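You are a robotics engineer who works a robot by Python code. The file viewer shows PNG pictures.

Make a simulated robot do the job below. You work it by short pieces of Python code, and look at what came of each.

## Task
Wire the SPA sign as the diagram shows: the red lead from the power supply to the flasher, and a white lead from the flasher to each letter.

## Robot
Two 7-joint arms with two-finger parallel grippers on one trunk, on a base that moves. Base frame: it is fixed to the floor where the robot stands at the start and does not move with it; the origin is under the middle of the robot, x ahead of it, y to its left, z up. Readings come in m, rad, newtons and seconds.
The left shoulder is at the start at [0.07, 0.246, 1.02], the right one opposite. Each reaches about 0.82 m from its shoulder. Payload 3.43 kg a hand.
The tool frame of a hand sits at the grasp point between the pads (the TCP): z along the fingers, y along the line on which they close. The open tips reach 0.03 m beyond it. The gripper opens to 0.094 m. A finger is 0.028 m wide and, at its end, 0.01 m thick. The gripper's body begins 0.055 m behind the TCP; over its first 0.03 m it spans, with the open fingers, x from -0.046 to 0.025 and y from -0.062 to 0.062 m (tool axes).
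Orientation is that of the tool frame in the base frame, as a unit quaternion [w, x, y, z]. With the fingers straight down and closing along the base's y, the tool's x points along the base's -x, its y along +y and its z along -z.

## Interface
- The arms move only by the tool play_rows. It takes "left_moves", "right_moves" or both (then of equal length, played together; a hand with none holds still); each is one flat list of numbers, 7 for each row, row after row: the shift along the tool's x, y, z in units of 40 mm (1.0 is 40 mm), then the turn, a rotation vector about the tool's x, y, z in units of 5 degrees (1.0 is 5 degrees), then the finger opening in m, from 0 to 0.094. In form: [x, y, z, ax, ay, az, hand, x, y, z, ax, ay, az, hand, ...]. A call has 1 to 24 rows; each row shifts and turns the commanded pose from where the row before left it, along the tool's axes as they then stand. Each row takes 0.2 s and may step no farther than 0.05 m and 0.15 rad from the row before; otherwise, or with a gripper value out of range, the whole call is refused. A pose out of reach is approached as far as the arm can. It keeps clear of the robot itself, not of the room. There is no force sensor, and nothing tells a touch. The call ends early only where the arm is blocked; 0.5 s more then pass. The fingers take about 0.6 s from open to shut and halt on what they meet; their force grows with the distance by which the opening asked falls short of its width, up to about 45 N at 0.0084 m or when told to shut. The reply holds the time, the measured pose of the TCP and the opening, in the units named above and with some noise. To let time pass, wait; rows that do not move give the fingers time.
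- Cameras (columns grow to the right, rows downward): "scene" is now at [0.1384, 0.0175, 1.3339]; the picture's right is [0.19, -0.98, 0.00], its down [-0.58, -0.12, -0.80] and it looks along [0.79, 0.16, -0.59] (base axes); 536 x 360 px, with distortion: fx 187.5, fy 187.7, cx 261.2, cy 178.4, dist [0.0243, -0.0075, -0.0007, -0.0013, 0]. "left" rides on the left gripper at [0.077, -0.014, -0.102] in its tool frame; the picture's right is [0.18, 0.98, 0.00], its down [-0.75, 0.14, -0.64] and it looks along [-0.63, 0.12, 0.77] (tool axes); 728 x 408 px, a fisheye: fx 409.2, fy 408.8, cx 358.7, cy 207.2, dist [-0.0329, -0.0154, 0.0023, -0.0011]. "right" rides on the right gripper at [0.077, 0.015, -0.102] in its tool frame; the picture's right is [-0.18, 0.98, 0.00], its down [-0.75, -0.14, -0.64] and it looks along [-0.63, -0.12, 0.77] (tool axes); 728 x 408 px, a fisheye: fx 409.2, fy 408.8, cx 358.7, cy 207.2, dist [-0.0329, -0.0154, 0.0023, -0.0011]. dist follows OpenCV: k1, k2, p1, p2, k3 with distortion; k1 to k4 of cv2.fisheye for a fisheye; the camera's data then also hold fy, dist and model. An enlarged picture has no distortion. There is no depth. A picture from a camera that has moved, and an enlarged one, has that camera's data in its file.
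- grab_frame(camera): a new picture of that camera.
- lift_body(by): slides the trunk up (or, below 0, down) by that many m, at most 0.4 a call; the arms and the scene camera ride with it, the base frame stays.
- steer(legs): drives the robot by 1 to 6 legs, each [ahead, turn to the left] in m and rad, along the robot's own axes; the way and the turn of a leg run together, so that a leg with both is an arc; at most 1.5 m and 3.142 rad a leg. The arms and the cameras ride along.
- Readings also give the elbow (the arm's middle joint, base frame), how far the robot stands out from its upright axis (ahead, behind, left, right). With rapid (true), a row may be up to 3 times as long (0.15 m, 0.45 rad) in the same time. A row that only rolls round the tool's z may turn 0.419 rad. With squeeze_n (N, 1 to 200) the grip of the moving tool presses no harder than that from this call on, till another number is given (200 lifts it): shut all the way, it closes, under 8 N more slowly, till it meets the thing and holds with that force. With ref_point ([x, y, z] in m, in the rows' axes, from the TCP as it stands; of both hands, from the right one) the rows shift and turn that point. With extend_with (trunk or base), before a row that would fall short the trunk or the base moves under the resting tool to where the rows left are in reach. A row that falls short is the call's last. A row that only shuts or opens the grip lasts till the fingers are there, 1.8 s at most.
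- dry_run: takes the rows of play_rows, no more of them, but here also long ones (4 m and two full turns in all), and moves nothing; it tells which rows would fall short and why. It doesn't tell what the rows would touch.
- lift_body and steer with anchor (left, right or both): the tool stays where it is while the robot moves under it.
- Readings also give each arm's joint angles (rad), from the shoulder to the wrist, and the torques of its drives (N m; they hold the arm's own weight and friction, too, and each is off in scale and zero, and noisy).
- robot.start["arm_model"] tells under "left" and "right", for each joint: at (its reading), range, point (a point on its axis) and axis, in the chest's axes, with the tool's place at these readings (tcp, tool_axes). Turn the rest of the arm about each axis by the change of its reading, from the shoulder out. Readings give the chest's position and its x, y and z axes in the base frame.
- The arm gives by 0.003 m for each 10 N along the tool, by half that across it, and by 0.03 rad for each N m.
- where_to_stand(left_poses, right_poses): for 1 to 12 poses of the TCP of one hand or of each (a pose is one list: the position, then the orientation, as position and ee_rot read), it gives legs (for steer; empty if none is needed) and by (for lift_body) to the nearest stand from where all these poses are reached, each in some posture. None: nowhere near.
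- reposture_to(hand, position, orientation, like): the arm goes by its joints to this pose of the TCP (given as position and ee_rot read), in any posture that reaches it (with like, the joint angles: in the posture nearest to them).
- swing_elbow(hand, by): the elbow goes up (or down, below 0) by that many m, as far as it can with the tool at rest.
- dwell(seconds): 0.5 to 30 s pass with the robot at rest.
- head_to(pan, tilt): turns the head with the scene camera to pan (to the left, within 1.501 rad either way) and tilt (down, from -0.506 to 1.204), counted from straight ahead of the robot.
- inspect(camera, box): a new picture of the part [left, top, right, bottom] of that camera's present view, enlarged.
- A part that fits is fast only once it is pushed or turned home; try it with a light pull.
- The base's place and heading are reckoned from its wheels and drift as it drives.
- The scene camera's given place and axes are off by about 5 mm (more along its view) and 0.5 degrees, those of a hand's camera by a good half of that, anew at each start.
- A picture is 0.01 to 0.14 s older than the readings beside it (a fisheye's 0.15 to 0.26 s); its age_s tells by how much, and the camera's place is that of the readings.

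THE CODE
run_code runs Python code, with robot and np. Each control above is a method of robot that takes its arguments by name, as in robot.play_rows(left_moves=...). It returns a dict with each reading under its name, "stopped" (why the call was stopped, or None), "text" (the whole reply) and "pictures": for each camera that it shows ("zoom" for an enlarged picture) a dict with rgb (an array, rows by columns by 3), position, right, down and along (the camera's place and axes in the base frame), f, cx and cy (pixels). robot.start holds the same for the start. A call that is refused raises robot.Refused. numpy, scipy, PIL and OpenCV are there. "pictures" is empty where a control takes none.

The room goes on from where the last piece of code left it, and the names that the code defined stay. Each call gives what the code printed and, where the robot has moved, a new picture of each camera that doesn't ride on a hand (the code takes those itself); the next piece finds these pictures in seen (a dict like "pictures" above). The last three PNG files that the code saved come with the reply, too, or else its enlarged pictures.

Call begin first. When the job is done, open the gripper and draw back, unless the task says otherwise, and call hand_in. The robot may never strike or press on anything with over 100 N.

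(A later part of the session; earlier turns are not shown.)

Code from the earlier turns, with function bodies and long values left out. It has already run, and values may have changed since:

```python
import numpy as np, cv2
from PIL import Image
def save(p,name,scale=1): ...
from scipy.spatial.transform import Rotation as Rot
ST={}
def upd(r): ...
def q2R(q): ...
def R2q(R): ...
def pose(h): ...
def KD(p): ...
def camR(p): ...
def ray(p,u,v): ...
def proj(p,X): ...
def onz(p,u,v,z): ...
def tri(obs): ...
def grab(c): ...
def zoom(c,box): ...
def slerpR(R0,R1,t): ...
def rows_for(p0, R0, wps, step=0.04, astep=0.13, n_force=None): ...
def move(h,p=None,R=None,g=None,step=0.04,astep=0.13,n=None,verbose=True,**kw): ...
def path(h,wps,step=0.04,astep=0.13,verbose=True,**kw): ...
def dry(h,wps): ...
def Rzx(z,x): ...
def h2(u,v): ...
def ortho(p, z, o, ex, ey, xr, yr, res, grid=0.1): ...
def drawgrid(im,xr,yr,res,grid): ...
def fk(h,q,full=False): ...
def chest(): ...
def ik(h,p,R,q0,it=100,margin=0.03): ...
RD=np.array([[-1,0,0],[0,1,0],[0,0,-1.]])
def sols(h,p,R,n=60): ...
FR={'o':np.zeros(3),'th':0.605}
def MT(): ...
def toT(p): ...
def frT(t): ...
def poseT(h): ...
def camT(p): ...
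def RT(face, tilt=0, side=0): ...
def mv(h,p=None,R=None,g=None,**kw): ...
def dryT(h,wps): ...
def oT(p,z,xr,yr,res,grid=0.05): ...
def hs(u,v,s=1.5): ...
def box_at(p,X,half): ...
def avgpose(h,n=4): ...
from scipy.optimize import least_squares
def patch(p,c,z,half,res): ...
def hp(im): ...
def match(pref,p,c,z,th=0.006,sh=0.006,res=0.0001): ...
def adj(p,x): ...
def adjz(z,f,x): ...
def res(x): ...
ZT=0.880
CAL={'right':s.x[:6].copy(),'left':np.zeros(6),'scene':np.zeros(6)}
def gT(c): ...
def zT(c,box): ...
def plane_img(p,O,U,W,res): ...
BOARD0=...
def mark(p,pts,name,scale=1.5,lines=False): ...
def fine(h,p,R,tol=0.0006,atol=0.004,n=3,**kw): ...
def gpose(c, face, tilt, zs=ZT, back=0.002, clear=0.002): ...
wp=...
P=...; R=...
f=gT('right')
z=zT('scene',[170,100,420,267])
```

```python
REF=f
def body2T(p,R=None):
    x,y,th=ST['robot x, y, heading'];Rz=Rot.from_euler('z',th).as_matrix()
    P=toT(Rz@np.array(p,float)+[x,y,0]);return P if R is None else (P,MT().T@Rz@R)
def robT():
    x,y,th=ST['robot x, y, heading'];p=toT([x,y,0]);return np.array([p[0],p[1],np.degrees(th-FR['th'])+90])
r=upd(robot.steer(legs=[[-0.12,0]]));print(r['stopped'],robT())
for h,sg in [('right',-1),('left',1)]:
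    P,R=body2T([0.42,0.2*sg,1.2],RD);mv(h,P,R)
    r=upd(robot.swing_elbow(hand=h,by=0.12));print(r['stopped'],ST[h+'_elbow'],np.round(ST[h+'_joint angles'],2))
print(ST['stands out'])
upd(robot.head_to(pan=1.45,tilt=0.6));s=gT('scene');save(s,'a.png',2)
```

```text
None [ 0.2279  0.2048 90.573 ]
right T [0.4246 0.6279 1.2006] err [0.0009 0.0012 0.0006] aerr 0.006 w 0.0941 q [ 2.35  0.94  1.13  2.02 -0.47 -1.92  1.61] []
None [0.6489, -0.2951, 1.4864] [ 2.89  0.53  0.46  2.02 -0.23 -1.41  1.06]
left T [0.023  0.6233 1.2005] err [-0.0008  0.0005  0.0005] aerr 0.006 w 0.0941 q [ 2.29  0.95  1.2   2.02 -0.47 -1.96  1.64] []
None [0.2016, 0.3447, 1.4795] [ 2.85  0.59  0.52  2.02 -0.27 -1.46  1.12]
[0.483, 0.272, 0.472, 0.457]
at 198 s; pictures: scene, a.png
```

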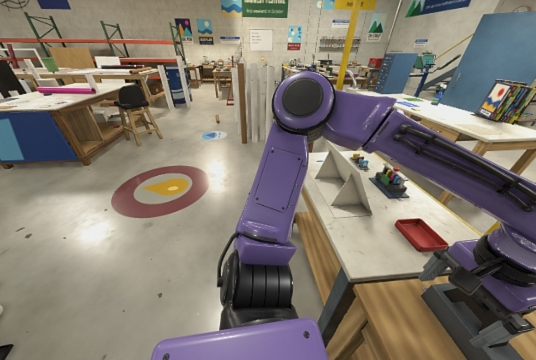

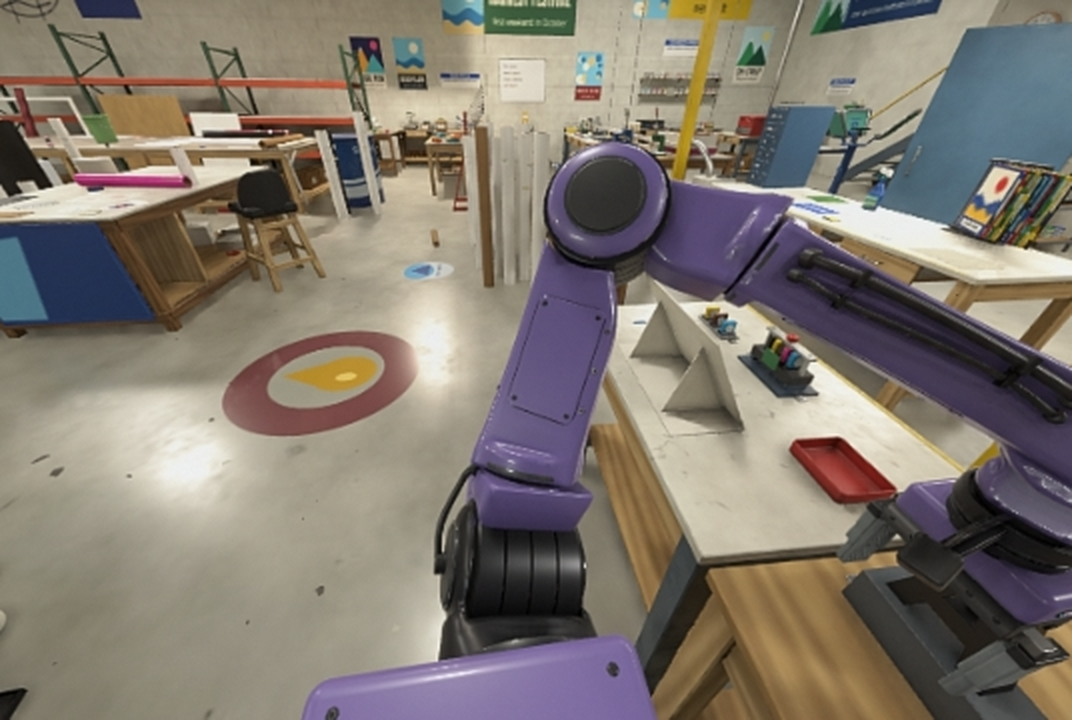

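```python
def wrap(a): return (a+np.pi)%(2*np.pi)-np.pi
def goto(x,y,hd=None,back=False):
    rx,ry,a=robT();a=np.radians(a);d=np.hypot(x-rx,y-ry);legs=[]
    if d>0.003:
        b=np.arctan2(y-ry,x-rx)+(np.pi if back else 0);t=wrap(b-a)
        if abs(t)>0.004: legs.append([0,float(t)])
        n=int(np.ceil(d/1.5));legs+=[[float((-d if back else d)/n),0]]*n;a=b
    if hd is not None and abs(wrap(np.radians(hd)-a))>0.004: legs.append([0,float(wrap(np.radians(hd)-a))])
    r=upd(robot.steer(legs=legs));print('goto',r['stopped'],robT());return r
upd(robot.steer(legs=[[0.08,0]]))
goto(-0.3,0.0,180)
upd(robot.head_to(pan=0,tilt=0.55));s=gT('scene');save(s,'a.png',2)
upd(robot.head_to(pan=-0.5,tilt=0.55));s2=gT('scene');save(s2,'b.png',2)
```

```text
goto None [ -0.3104   0.0229 178.4647]
at 213 s; pictures: scene, a.png, b.png
```

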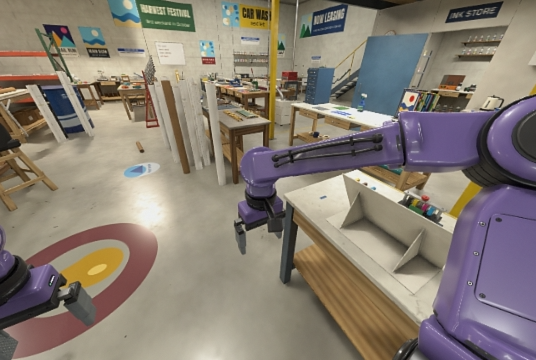

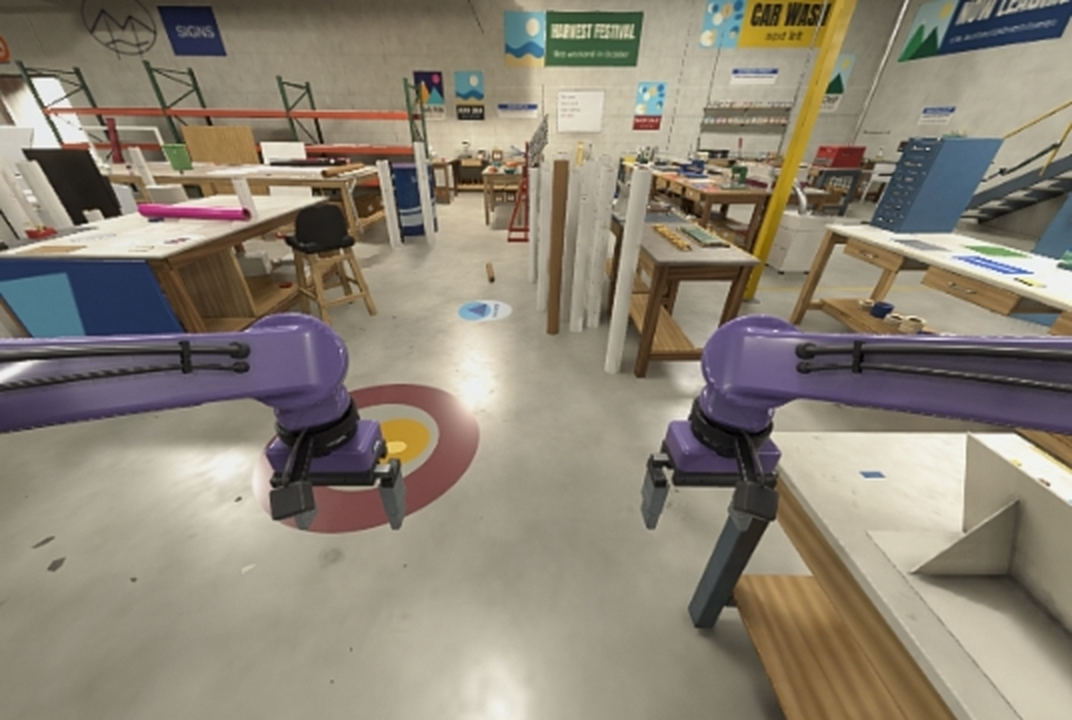

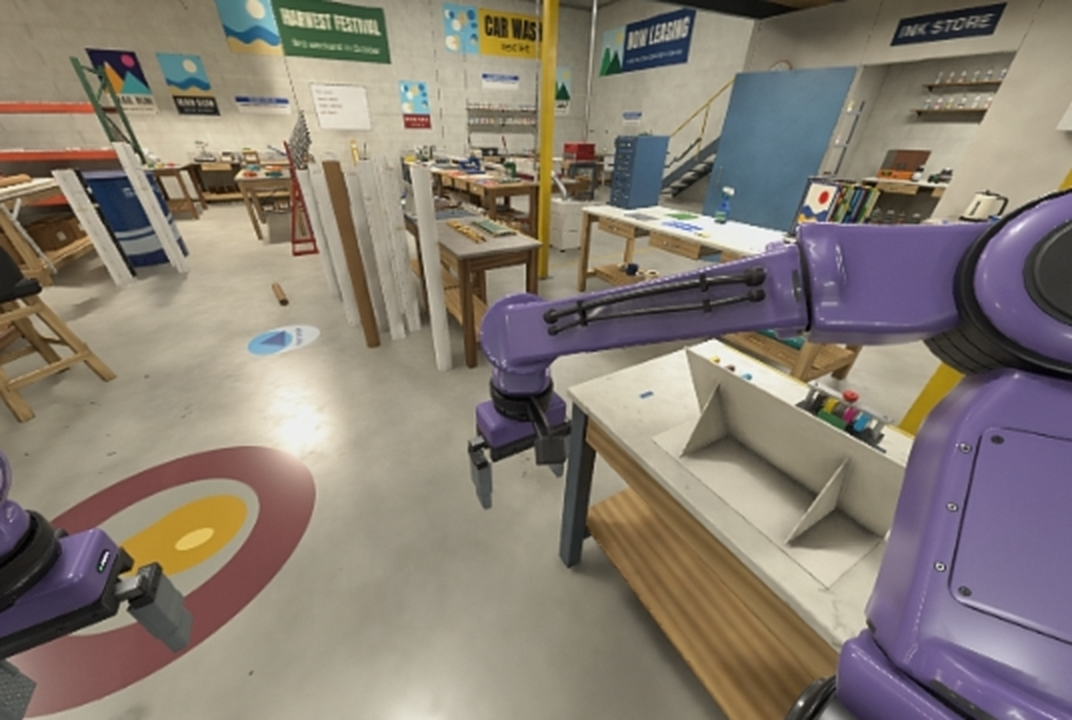

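```python
for nm,(u,v,zz) in {'roll':(612,374,0),'leg':(641,377,0),'row leg':(703,628,0),'tbl corner':(757,263,0.88),'tbl c2':(655,266,0.88),'white tbl leg':(795,325,0),'row corner':(775,432,0.88)}.items(): print(nm,onz(s,*h2(u,v),zz))
goto(-1.9,0.05,90)
upd(robot.head_to(pan=0,tilt=0.55));s=gT('scene');save(s,'a.png',2)
upd(robot.head_to(pan=-0.6,tilt=0.5));s2=gT('scene');save(s2,'b.png',2)
```

```text
roll [-2.7667  0.7519  0.    ]
leg [-2.722   0.9569  0.    ]
row leg [-1.1038  0.7051  0.    ]
tbl corner [-2.6172  1.4691  0.88  ]
tbl c2 [-2.585   0.8523  0.88  ]
white tbl leg [-3.5312  2.6248  0.    ]
row corner [-1.1858  0.7146  0.88  ]
goto None [-1.9256  0.051  93.7815]
at 228 s; pictures: scene, a.png, b.png
```

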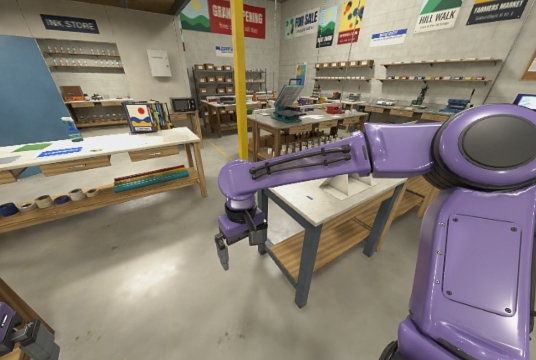

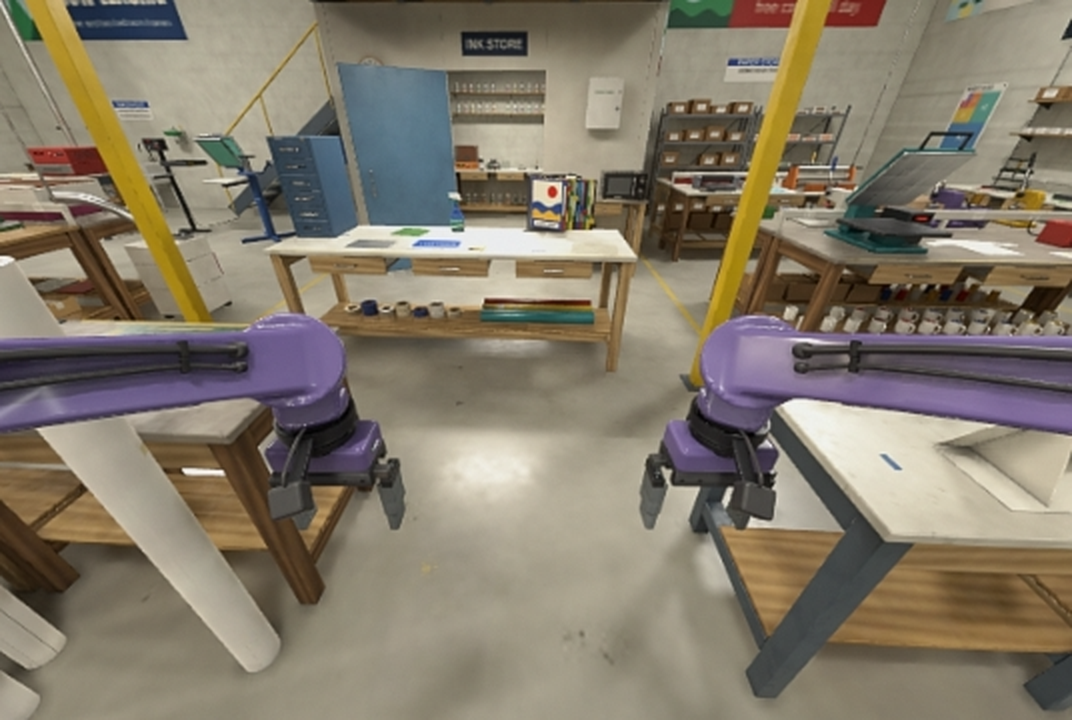

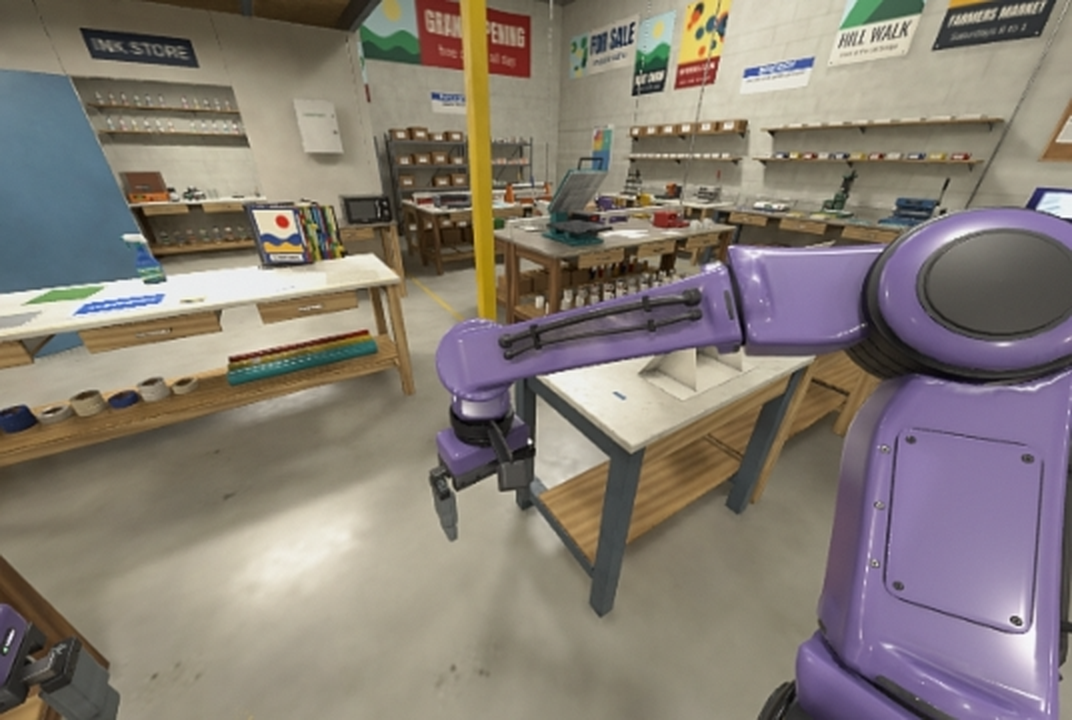

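```python
for nm,(u,v,zz) in {'roll':(258,660,0),'leg L':(311,600,0),'row leg':(765,693,0),'row leg far':(700,531,0),'column':(692,388,0),'white tbl leg':(611,370,0),'row corner':(886,540,0.88),'row corner far':(777,404,0.88)}.items(): print(nm,onz(s,*h2(u,v),zz))
goto(-1.85,1.78,0)
upd(robot.head_to(pan=0,tilt=0.55));s=gT('scene');save(s,'a.png',2)
Image.fromarray(np.hstack([oT(s,zz,[-2,1.5],[0.3,3.3],0.005,0.25) for zz in (0,0.88)])).save('b.png')
```

```text
roll [-2.875   0.7102  0.    ]
leg L [-2.7992  0.9057  0.    ]
row leg [-1.1779  0.7262  0.    ]
row leg far [-1.1931  1.2962  0.    ]
column [-0.8754  2.4191  0.    ]
white tbl leg [-1.4139  2.6165  0.    ]
row corner [-1.2521  0.6831  0.88  ]
row corner far [-1.2463  1.1067  0.88  ]
goto None [-1.8597  1.8204  3.0823]
at 243 s; pictures: scene, a.png, b.png
```

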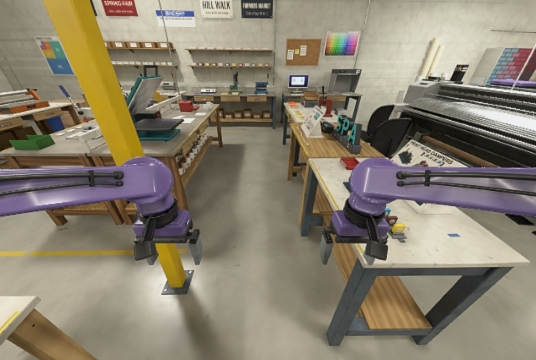

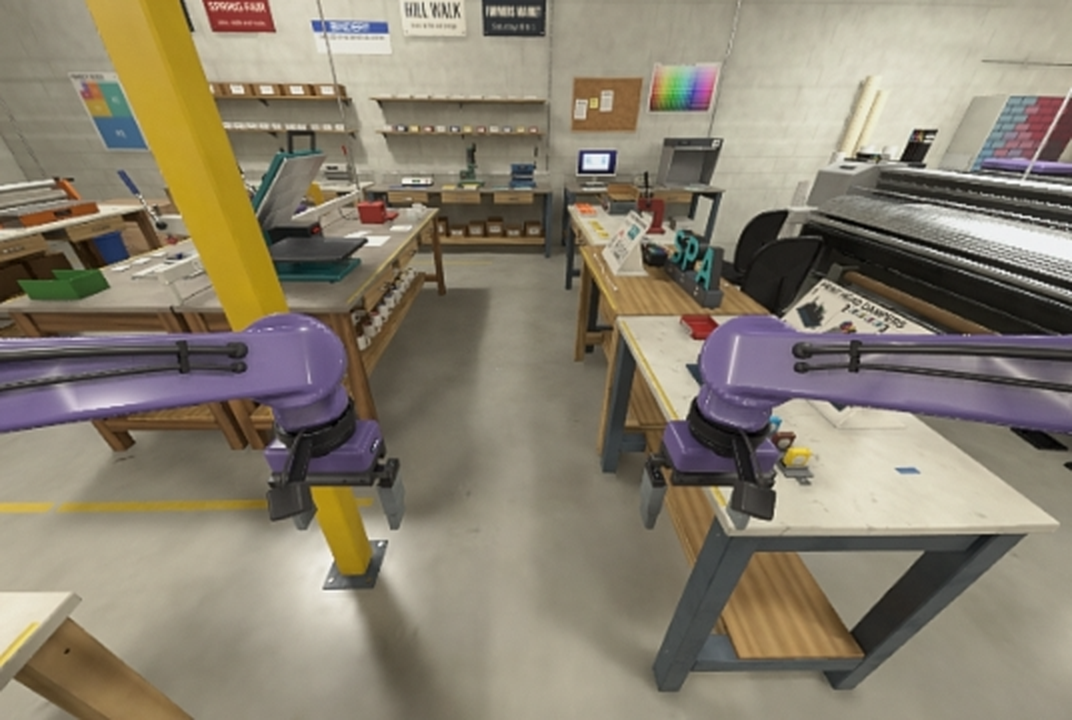

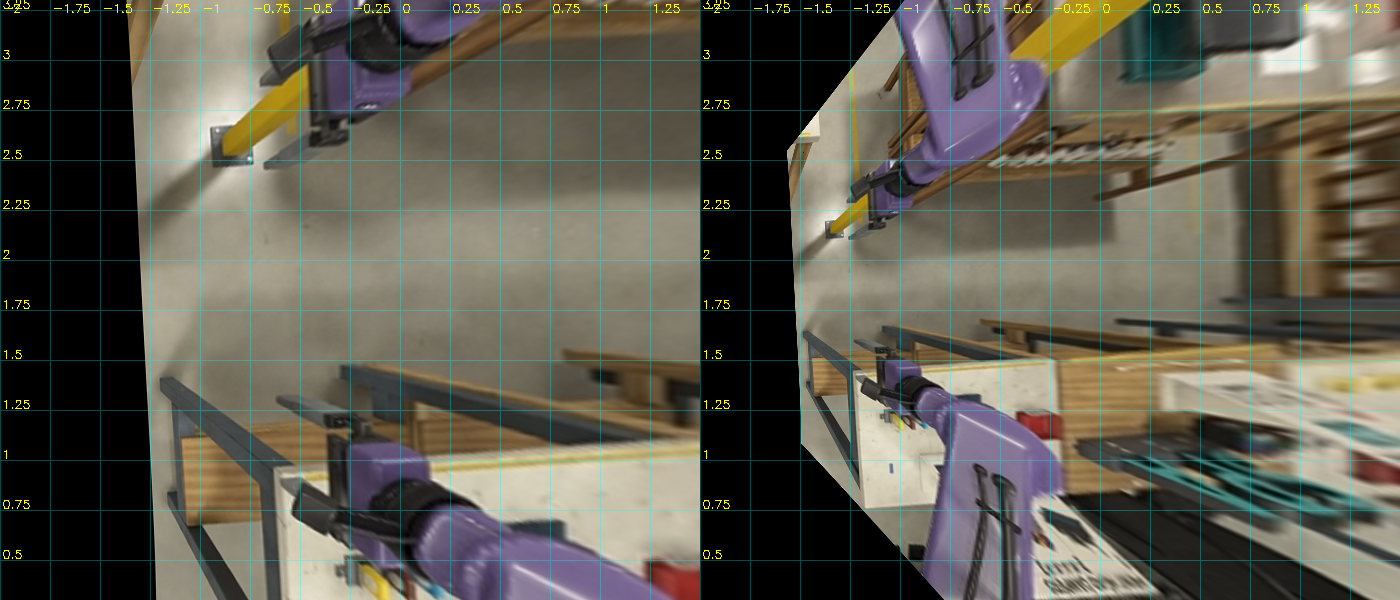

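```python
def rereg(app,true,dth):
    # a point seen at app (old T) is truly at true; true axes are turned by dth (rad, ccw) against old T
    w=frT([app[0],app[1],0]);FR['th']+=dth;FR['o']=np.zeros(3);FR['o']=w-MT()@np.array([true[0],true[1],0])
rereg([-0.21,1.50],[-0.165,1.305],np.radians(3.8));print(robT())
goto(-0.85,1.76,0)
upd(robot.head_to(pan=0.0,tilt=0.55));s=gT('scene');save(s,'a.png',2)
goto(0.3,1.85,0)
upd(robot.head_to(pan=0.8,tilt=0.6));s=gT('scene');save(s,'b.png',2)
```

```text
[-1.7898  1.7341 -0.7177]
goto None [-0.8457  1.74   -1.749 ]
goto None [0.3172 1.8556 0.3136]
at 260 s; pictures: scene, a.png, b.png
```

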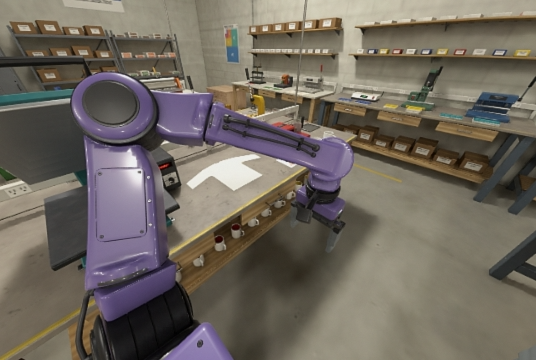

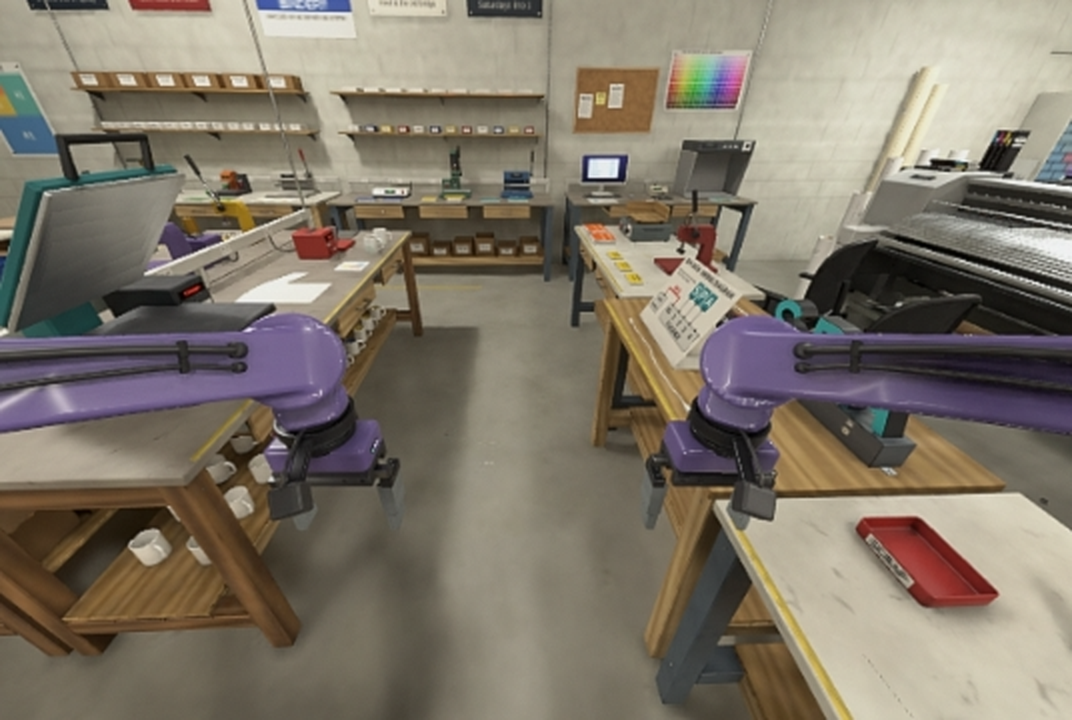

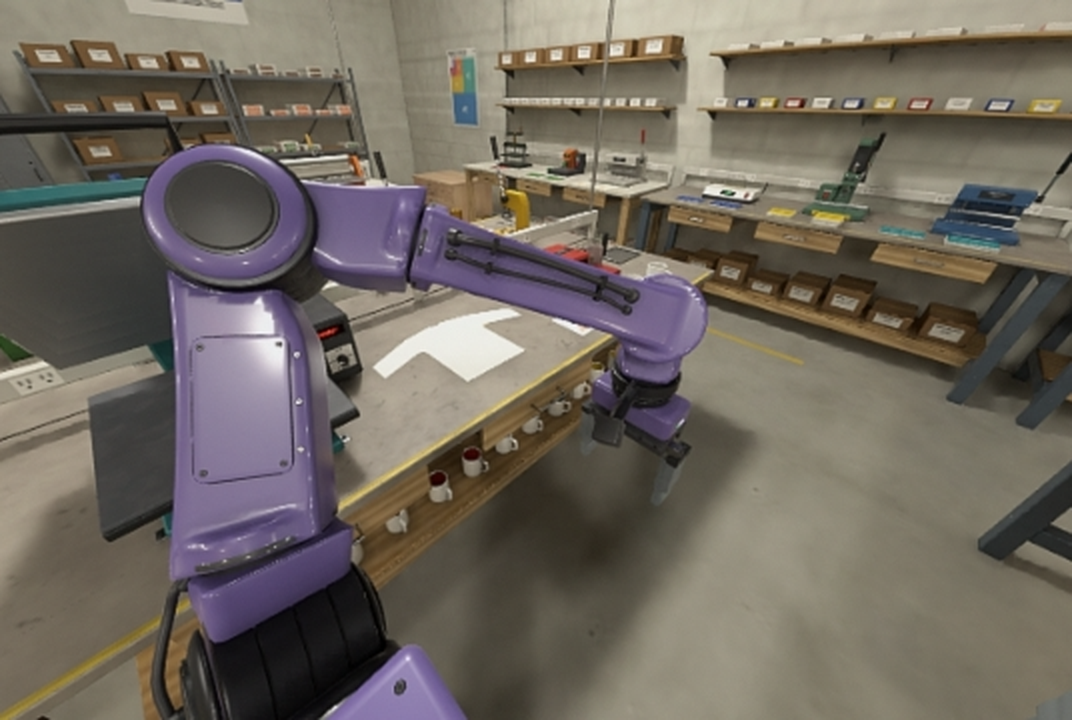

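```python
Image.fromarray(oT(s,0.88,[-0.3,2.0],[1.9,3.4],0.0022,0.1)).save('a.png')
goto(*robT()[:2],-90)
for h,sg in [('right',-1),('left',1)]:
    P,R=body2T([0.36,0.34*sg,1.25],RD);mv(h,P,R)
upd(robot.head_to(pan=0.0,tilt=0.7));s=gT('scene');save(s,'b.png',2)
z=zT('scene',[130,90,400,270]);save(z,'c.png',2)
```

```text
goto None [  0.32     1.8584 -87.3489]
right T [-0.0056  1.4814  1.2513] err [-0.0026 -0.0016  0.0013] aerr 0.003 w 0.0941 q [ 2.98  1.38  0.7   2.12 -0.16 -2.45  1.66] []
left T [0.6773 1.513  1.2469] err [ 0.0003 -0.0022 -0.0031] aerr 0.003 w 0.0941 q [ 2.98  1.36  0.68  2.11 -0.19 -2.4   1.62] []
at 270 s; pictures: scene, a.png, b.png, c.png
```

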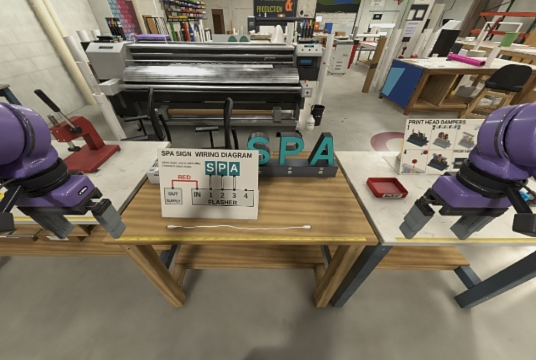

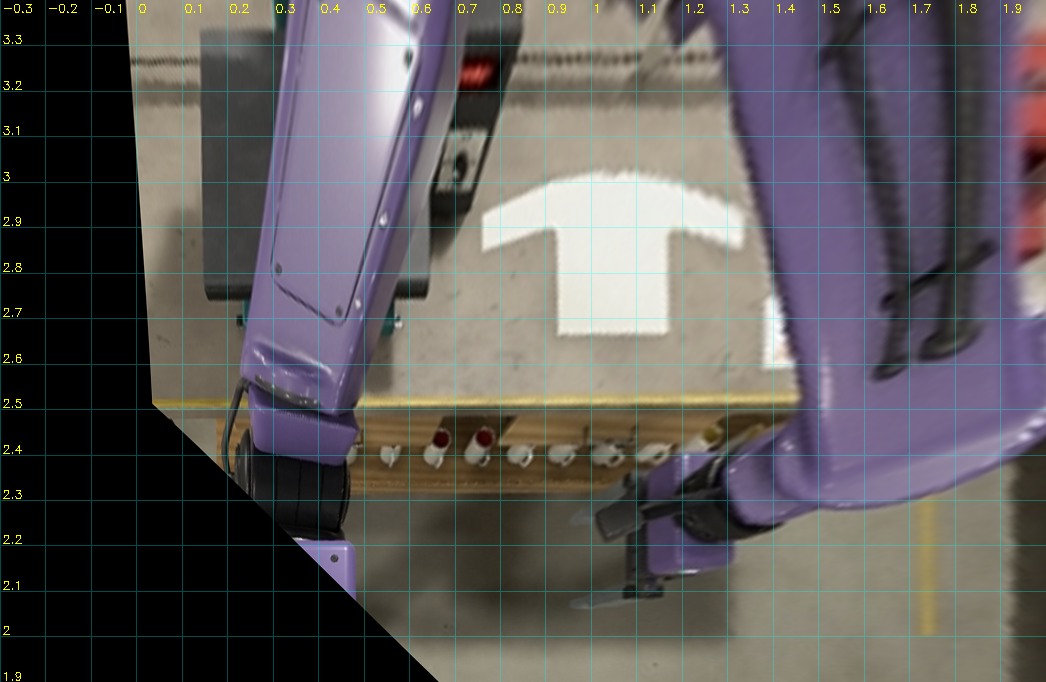

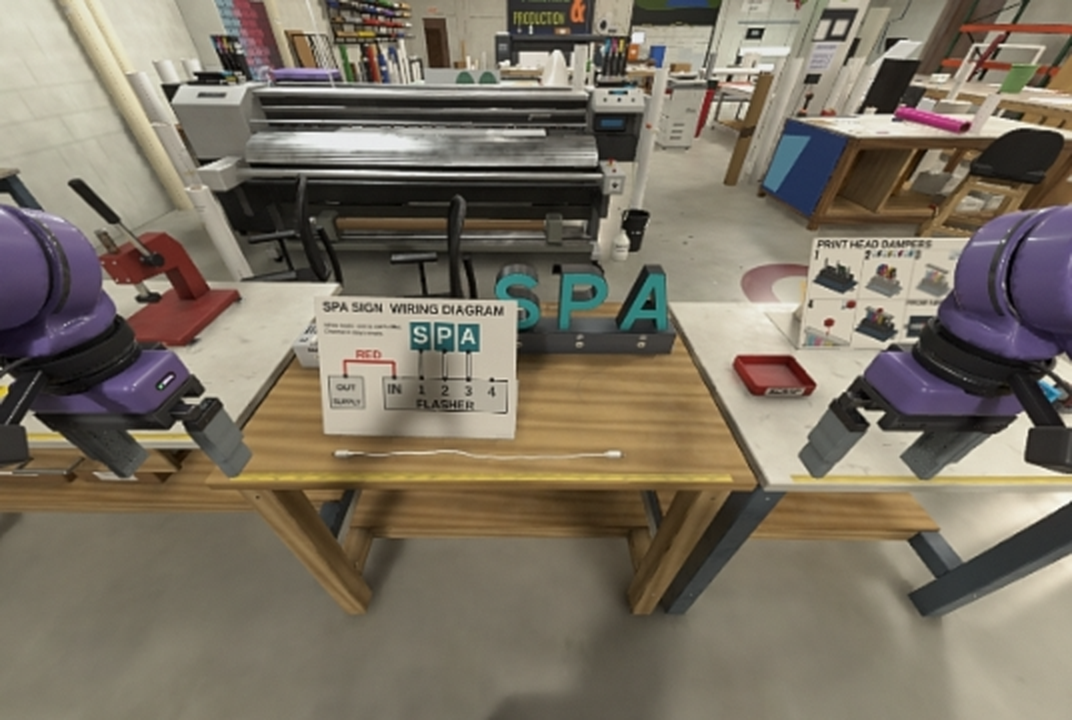

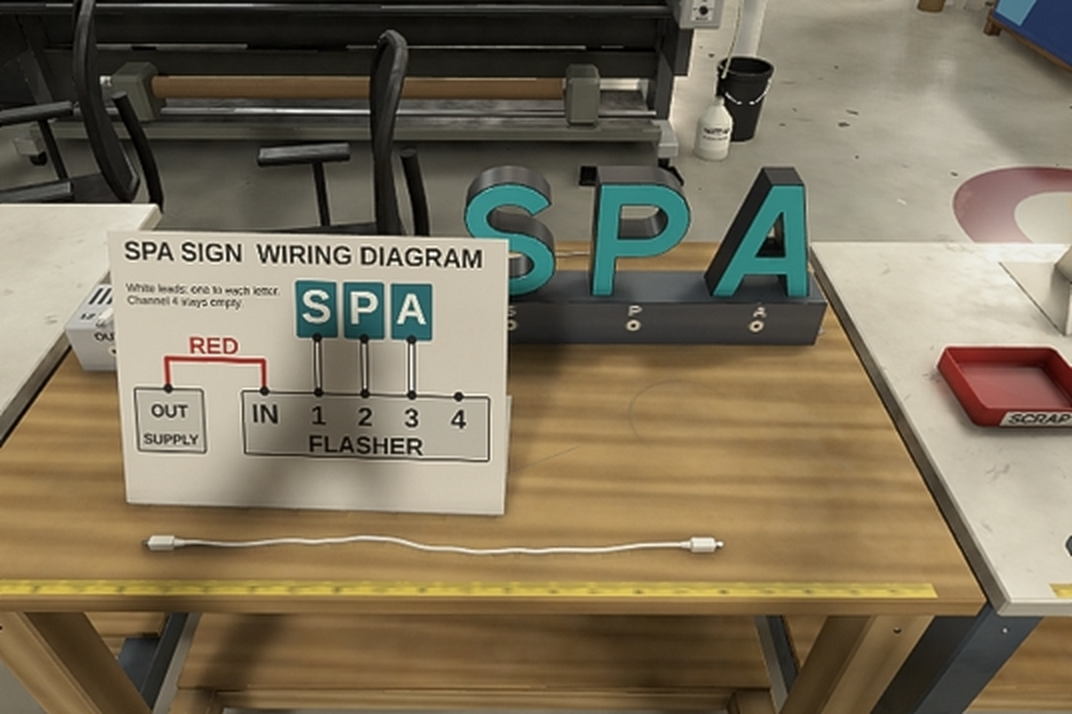

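```python
def T2F(p): p=np.array(p,float);q=p.copy();q[0]=0.93-p[0];q[1]=1.305-p[1];return q
B0={k:T2F(v) for k,v in BOARD0.items()};print(B0)
def fit2d(app,true):
    app=np.array(app)[:,:2];true=np.array(true)[:,:2];a=app-app.mean(0);t=true-true.mean(0)
    dth=np.arctan2((t[:,0]*a[:,1]-t[:,1]*a[:,0]).sum(),(t*a).sum())
    R=np.array([[np.cos(dth),-np.sin(dth)],[np.sin(dth),np.cos(dth)]]);print('dth',dth,'shift',app.mean(0)-true.mean(0),'res',(a-t@R.T).round(4).tolist())
    return app.mean(0),true.mean(0),dth
app=[onz(z,*h2(127,502),0.883),onz(z,*h2(503,514),0.883),onz(z,*h2(142,543),0.886),onz(z,*h2(723,545),0.886),onz(z,*h2(108,233),1.143),onz(z,*h2(509,241),1.144)]
true=[B0['BR'],B0['BL'],T2F([0.713,1.231,0.886]),T2F([0.102,1.239,0.886]),B0['TR'],B0['TL']]
rereg(*fit2d(app,true));print(robT())
z=zT('scene',[110,90,410,290])
Image.fromarray(oT(z,0.88,[-0.1,1.2],[-0.1,0.7],0.0012,0.1)).save('a.png')
print('sockets',[onz(z,*proj(z,[[0,0,0]])[0],0) for _ in range(0)])
```

```text
{'TL': array([0.6017, 0.255 , 1.1443]), 'TR': array([0.1839, 0.2787, 1.1422]), 'NL': array([0.605, 0.295, 0.883]), 'NR': array([0.1875, 0.3205, 0.883 ]), 'BR': array([0.1736, 0.1275, 0.883 ]), 'BL': array([0.596 , 0.1035, 0.883 ])}
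dth -3.081198329856195 shift [0.1035 1.0193] res [[0.0007, -0.0014], [-0.0, -0.0049], [0.0045, 0.0027], [-0.0026, 0.0026], [0.0009, 0.0018], [-0.0034, -0.0008]]
[ 0.6083 -0.5493 89.3053]
sockets []
at 270 s; pictures: a.png
```

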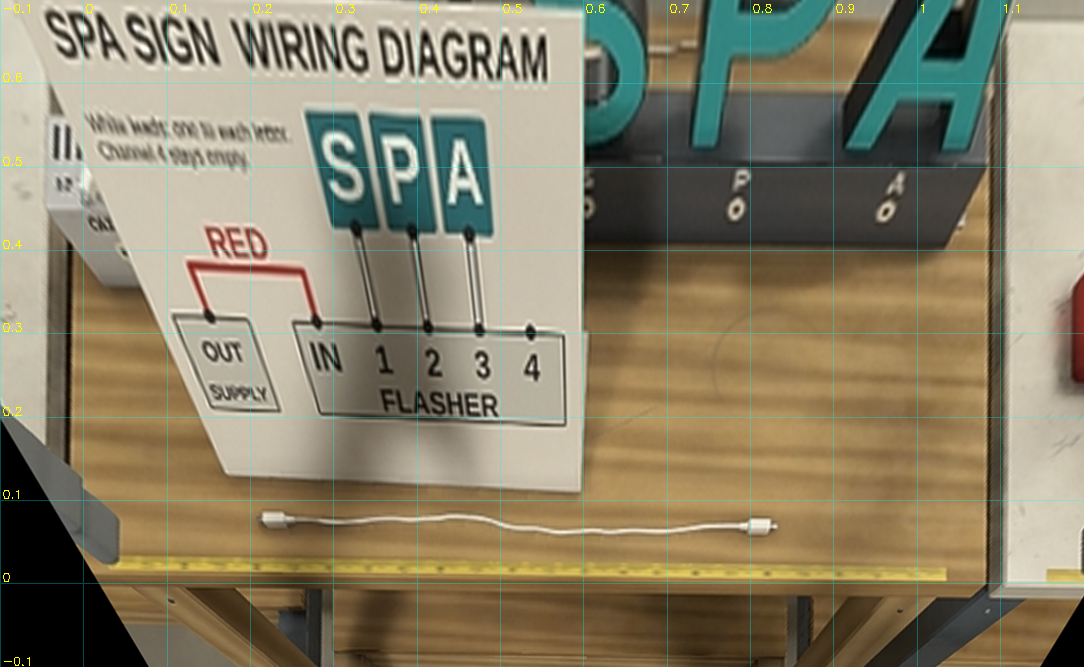

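```python
upd(robot.steer(legs=[[0.09,0]]));print(robT())
Bc=(B0['TL']+B0['TR']+B0['BL']+B0['BR'])/4;Bn=np.cross(B0['BL']-B0['BR'],B0['TR']-B0['BR']);Bn/=np.linalg.norm(Bn);print(Bc,Bn)
CAMOFF={'left':np.array([0.077,-0.014,-0.102]),'right':np.array([0.077,0.015,-0.102])}
def look(h,target,R,dist,ang=28):
    d=R@np.array([-np.sin(np.radians(ang)),0,np.cos(np.radians(ang))])
    return np.array(target)-dist*d-R@CAMOFF[h]
def board_clear(P,R):
    pts=[P+R@np.array(v) for v in [(0,0.06,0.03),(0,-0.06,0.03),(-0.05,0.07,-0.055),(-0.05,-0.07,-0.055),(0.1,0,-0.1),(-0.06,0,-0.2)]]
    return min((q-Bc)@Bn for q in pts),min(q[2] for q in pts)
specs=[(90,10,0,0.27),(60,15,0,0.27),(35,15,0,0.30),(90,-5,0,0.3),(120,15,0,0.27),(145,15,0,0.3),(90,40,0,0.27),(90,20,30,0.27),(90,20,-30,0.27),(90,25,0,0.34)]
plan=[]
for face,tilt,side,dist in specs:
    R=RT(face,tilt,side);P=look('left',Bc,R,dist);print(face,tilt,side,P,np.round(board_clear(P,R),3),dryT('left',[(P,R)])[:90]);plan.append((P,R))
```

```text
[ 0.6139 -0.4561 89.4199]
[0.3888 0.1912 1.0131] [-0.049  -0.8619  0.5047]
90 10 0 [0.3748 0.1185 1.1388] [0.104 1.109] every row is in reach
60 15 0 [0.335 0.126 1.132] [0.075 1.103] every row is in reach
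35 15 0 [0.2957 0.1431 1.1539] [0.058 1.125] every row is in reach
90 -5 0 [0.3748 0.1418 1.181 ] [0.103 1.151] every row is in reach
120 15 0 [0.4184 0.112  1.132 ] [0.078 1.103] every row is in reach
145 15 0 [0.4658 0.1202 1.1539] [0.066 1.125] every row is in reach
90 40 0 [0.3748 0.0654 1.0856] [0.115 1.063] every row is in reach
90 20 30 [0.4323 0.0978 1.1164] [0.092 1.062] every row is in reach
90 20 -30 [0.3211 0.0978 1.1024] [0.094 1.048] every row is in reach
90 25 0 [0.3748 0.0325 1.1578] [0.183 1.131] every row is in reach
at 272 s; pictures: scene
```

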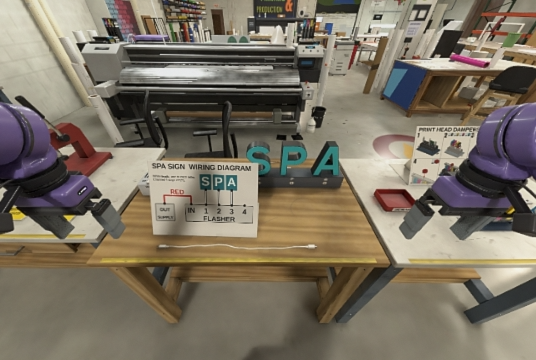

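```python
CL=[]
for P,R in plan:
    mv('left',P,R);robot.dwell(seconds=0.6)
    f=gT('left');z=zT('left',box_at(f,Bc,190));CL.append((f,z))
U=B0['TL']-B0['TR'];W=B0['BR']-B0['TR']
ims=[plane_img(z,B0['TR'],U,W,0.001) for f,z in CL]
while len(ims)%3: ims.append(ims[0]*0)
Image.fromarray(np.vstack([np.hstack(ims[i:i+3]) for i in range(0,len(ims),3)])).save('a.png')
```

```text
left T [0.3758 0.1211 1.1356] err [ 0.001   0.0026 -0.0032] aerr 0.006 w 0.0941 q [ 2.15  0.76  0.99  1.59 -0.82 -1.54  1.16] []
left T [0.334  0.1257 1.1334] err [-0.001  -0.0003  0.0014] aerr 0.007 w 0.0941 q [ 2.06  0.95  1.11  1.61 -0.88 -1.48  0.5 ] []
left T [0.2959 0.1402 1.1554] err [ 0.0002 -0.0029  0.0015] aerr 0.002 w 0.0941 q [ 2.    0.95  1.21  1.39 -0.69 -1.66 -0.06] []
left T [0.3768 0.1451 1.1798] err [ 0.002   0.0033 -0.0012] aerr 0.009 w 0.0941 q [ 2.13  0.5   0.94  1.13 -0.34 -1.92  1.09] []
left T [0.4154 0.1106 1.1322] err [-0.0029 -0.0014  0.0002] aerr 0.004 w 0.0941 q [ 2.34  0.52  0.75  1.66 -0.8  -1.37  1.76] []
left T [0.4669 0.1191 1.1541] err [ 0.0011 -0.001   0.0002] aerr 0.005 w 0.0941 q [ 2.34  0.26  0.73  1.46 -0.55 -1.5   2.2 ] []
left T [0.3752 0.0673 1.0852] err [ 0.0004  0.0019 -0.0004] aerr 0.008 w 0.0941 q [ 2.5   0.89  0.49  2.23 -1.85 -0.93  1.72] []
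left T [0.4316 0.0961 1.1172] err [-0.0006 -0.0016  0.0008] aerr 0.006 w 0.0941 q [ 2.39  0.25  0.65  1.76 -0.97 -1.44  1.49] []
left T [0.3196 0.0984 1.1003] err [-0.0015  0.0006 -0.0021] aerr 0.005 w 0.0941 q [ 2.26  1.2   0.77  1.78 -0.75 -0.99  0.68] []
left T [0.3754 0.0336 1.1597] err [0.0006 0.001  0.0019] aerr 0.004 w 0.0941 q [ 2.61  0.98  0.69  2.16 -1.12 -1.3   1.38] []
at 296 s; pictures: scene, a.png
```

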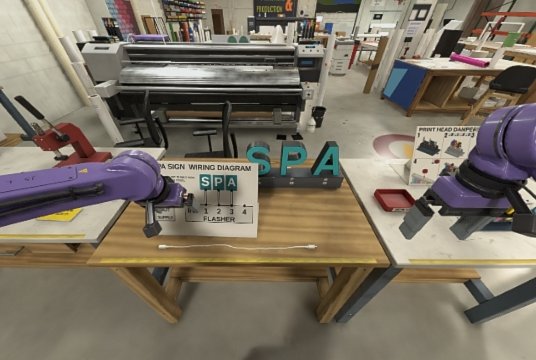

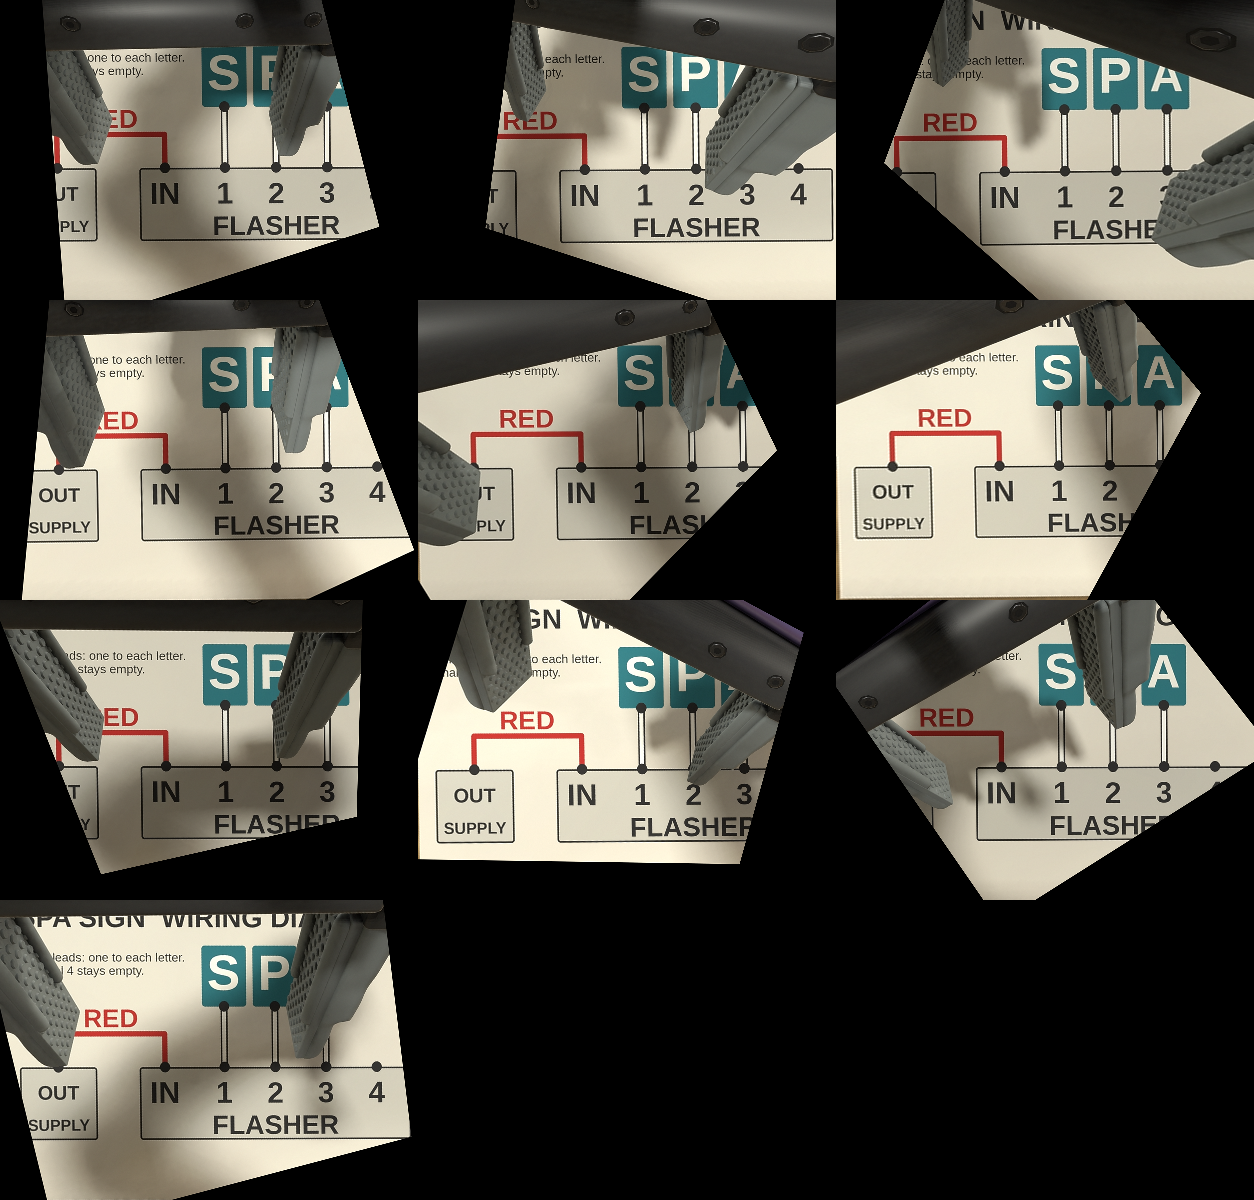

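```python
def board_obs(CLs,refimg=None,res=0.0004):
    ims=[hp(plane_img(z,B0['TR'],U,W,res)) for f,z in CLs];nw,nu=ims[0].shape
    ref=ims[-1] if refimg is None else refimg
    fp=[(110,122),(165,135),(165,168),(165,194),(224,194),(224,168),(224,106),(224,76),(275,194),(275,168),(326,194),(326,168),(225,225),(270,225),(320,225),(60,195),(60,227),(141,168),(141,240),(150,58),(125,72),(96,168),(96,240),(203,105)]
    obs=[]
    for j,(a,b) in enumerate(fp):
        a=int(a*0.001/res);b=int(b*0.001/res);T=ref[b-30:b+31,a-30:a+31]
        for i,im in enumerate(ims):
            S=30;y0=max(0,b-30-S);x0=max(0,a-30-S);I=im[y0:b+31+S,x0:a+31+S]
            m=cv2.matchTemplate(I,T,cv2.TM_CCOEFF_NORMED);_,mx,_,(u,v)=cv2.minMaxLoc(m)
            if mx>0.88 and 0<u<m.shape[1]-1 and 0<v<m.shape[0]-1:
                du=0.5*(m[v,u-1]-m[v,u+1])/(m[v,u-1]-2*mx+m[v,u+1]);dv=0.5*(m[v-1,u]-m[v+1,u])/(m[v-1,u]-2*mx+m[v+1,u])
                X=B0['TR']+U*(x0+u+du+30)/(nu-1)+W*(y0+v+dv+30)/(nw-1)
                obs.append((j,i,proj(CLs[i][1],X)[0],X))
    return obs,ref
def bundle(CLs,obs,prior=np.zeros(6)):
    js=sorted({o[0] for o in obs if sum(p[0]==o[0] for p in obs)>=3});obs=[o for o in obs if o[0] in js];n=len(CLs)
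    X0=np.array([np.mean([o[3] for o in obs if o[0]==j],0) for j in js])
    J=np.array([js.index(o[0]) for o in obs]);I=np.array([o[1] for o in obs])
    dc=np.array([[(o[2][0]-CLs[o[1]][1]['cx'])/CLs[o[1]][1]['f'],(o[2][1]-CLs[o[1]][1]['cy'])/CLs[o[1]][1]['f'],1] for o in obs])
    Cs=np.array([camR(z) for f,z in CLs]);Ps=np.array([z['position'] for f,z in CLs])
    def res(x):
        e=x[6:6+6*n].reshape(n,6);X=x[6+6*n:].reshape(-1,3)
        C=Cs@Rot.from_rotvec(x[3:6]+e[:,3:]).as_matrix();P=Ps+Cs@x[:3]+e[:,:3]
        Xc=np.einsum('nij,ni->nj',C[I],X[J]-P[I]);r=(Xc[:,:2]/Xc[:,2:]-dc[:,:2])/0.0004
        return np.r_[r.ravel(),(e[:,:3]/0.0003).ravel(),(e[:,3:]/0.001).ravel(),(x[:3]+prior[:3])/0.003,(x[3:6]+prior[3:])/0.005]
    s=least_squares(res,np.r_[np.zeros(6+6*n),X0.ravel()],x_scale=0.001,loss='soft_l1')
    print('obs',len(obs),'rms mrad',np.sqrt(np.mean(s.fun[:2*len(obs)]**2))*0.4,'cal',s.x[:6],'sd',np.sqrt(np.diag(np.linalg.inv(s.jac.T@s.jac)))[:6])
    print('pose errs',(s.x[6:6+6*n].reshape(n,6)*1000).round(1))
    X=s.x[6+6*n:].reshape(-1,3);print('mean shift',(X-X0).mean(0))
    return s.x[:6],dict(zip(js,X))
obsL,BREF=board_obs(CL)
xl,XL=bundle(CL,obsL)
XX=np.array(list(XL.values()));c=XX.mean(0);nn=np.linalg.svd(XX-c)[2][2];print(c,nn,((XX-c)@nn).std(),(c-Bc)@Bn)
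```

```text
obs 199 rms mrad 0.11096145292420652 cal [ 0.0017 -0.0016  0.0052  0.0014  0.0033  0.0007] sd [0.0004 0.0005 0.0017 0.0008 0.0013 0.0012]
pose errs [[ 0.1  0.3 -0.8  0.6  0.3 -0.8]
 [ 0.1 -0.1  0.2  0.1  0.9  0.3]
 [-0.2 -0.2  0.   0.1  0.1  0.2]
 [-0.3 -0.2  0.3  0.7 -0.   0.4]
 [ 0.2  0.1  0.  -0.3 -1.1  0.2]
 [ 0.  -0.5  0.3 -0.6  0.9  0.2]
 [-0.7 -1.1  0.3  0.2  0.5  0.1]
 [-0.   0.6 -0.2 -1.4 -0.6  0.7]
 [ 0.1  1.4 -0.5 -0.1 -0.6 -1. ]
 [ 0.4  0.2 -0.1  0.3 -0.3 -0.9]]
mean shift [-0.0022 -0.0027  0.0017]
[0.3673 0.1799 0.9987] [ 0.0416  0.8648 -0.5004] 3.710896445138777e-05 0.0034865046618929455
at 296 s; pictures: none, as the robot has not moved
```

```python
CAL['left']=xl.copy()
P,R=body2T([0.36,0.38,1.28],RD);mv('left',P,R)
goto(0.33,-0.47,90)
plan=[]
for face,tilt,side,dist in specs:
    R=RT(face,tilt,side);P=look('right',Bc,R,dist);t=dryT('right',[(P,R)]);print(face,tilt,side,P,np.round(board_clear(P,R),3),t[:90])
    if 'every' in t: plan.append((P,R))
upd(robot.head_to(pan=0.0,tilt=0.8));z=zT('scene',[160,70,430,250])
mark(z,[B0[k] for k in ('TL','TR','BL','BR')],'a.png',2)
```

```text
left T [ 0.2384 -0.0904  1.278 ] err [ 0.0009  0.0017 -0.002 ] aerr 0.004 w 0.0941 q [ 2.83  1.4   0.92  2.    0.04 -2.73  1.81] []
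goto None [ 0.3243 -0.4559 90.394 ]
90 10 0 [0.4038 0.1185 1.1388] [0.103 1.109] every row is in reach
60 15 0 [0.3601 0.1115 1.132 ] [0.086 1.103] every row is in reach
35 15 0 [0.3124 0.1193 1.1539] [0.077 1.125] every row is in reach
90 -5 0 [0.4038 0.1418 1.181 ] [0.102 1.151] every row is in reach
120 15 0 [0.4435 0.1265 1.132 ] [0.064 1.103] every row is in reach
145 15 0 [0.4825 0.1439 1.1539] [0.045 1.125] every row is in reach
90 40 0 [0.4038 0.0654 1.0856] [0.113 1.063] every row is in reach
90 20 30 [0.4574 0.0978 1.1019] [0.084 1.047] every row is in reach
90 20 -30 [0.3462 0.0978 1.1169] [0.101 1.062] every row is in reach
90 25 0 [0.4038 0.0325 1.1578] [0.181 1.131] every row is in reach
at 309 s; pictures: scene, a.png
```

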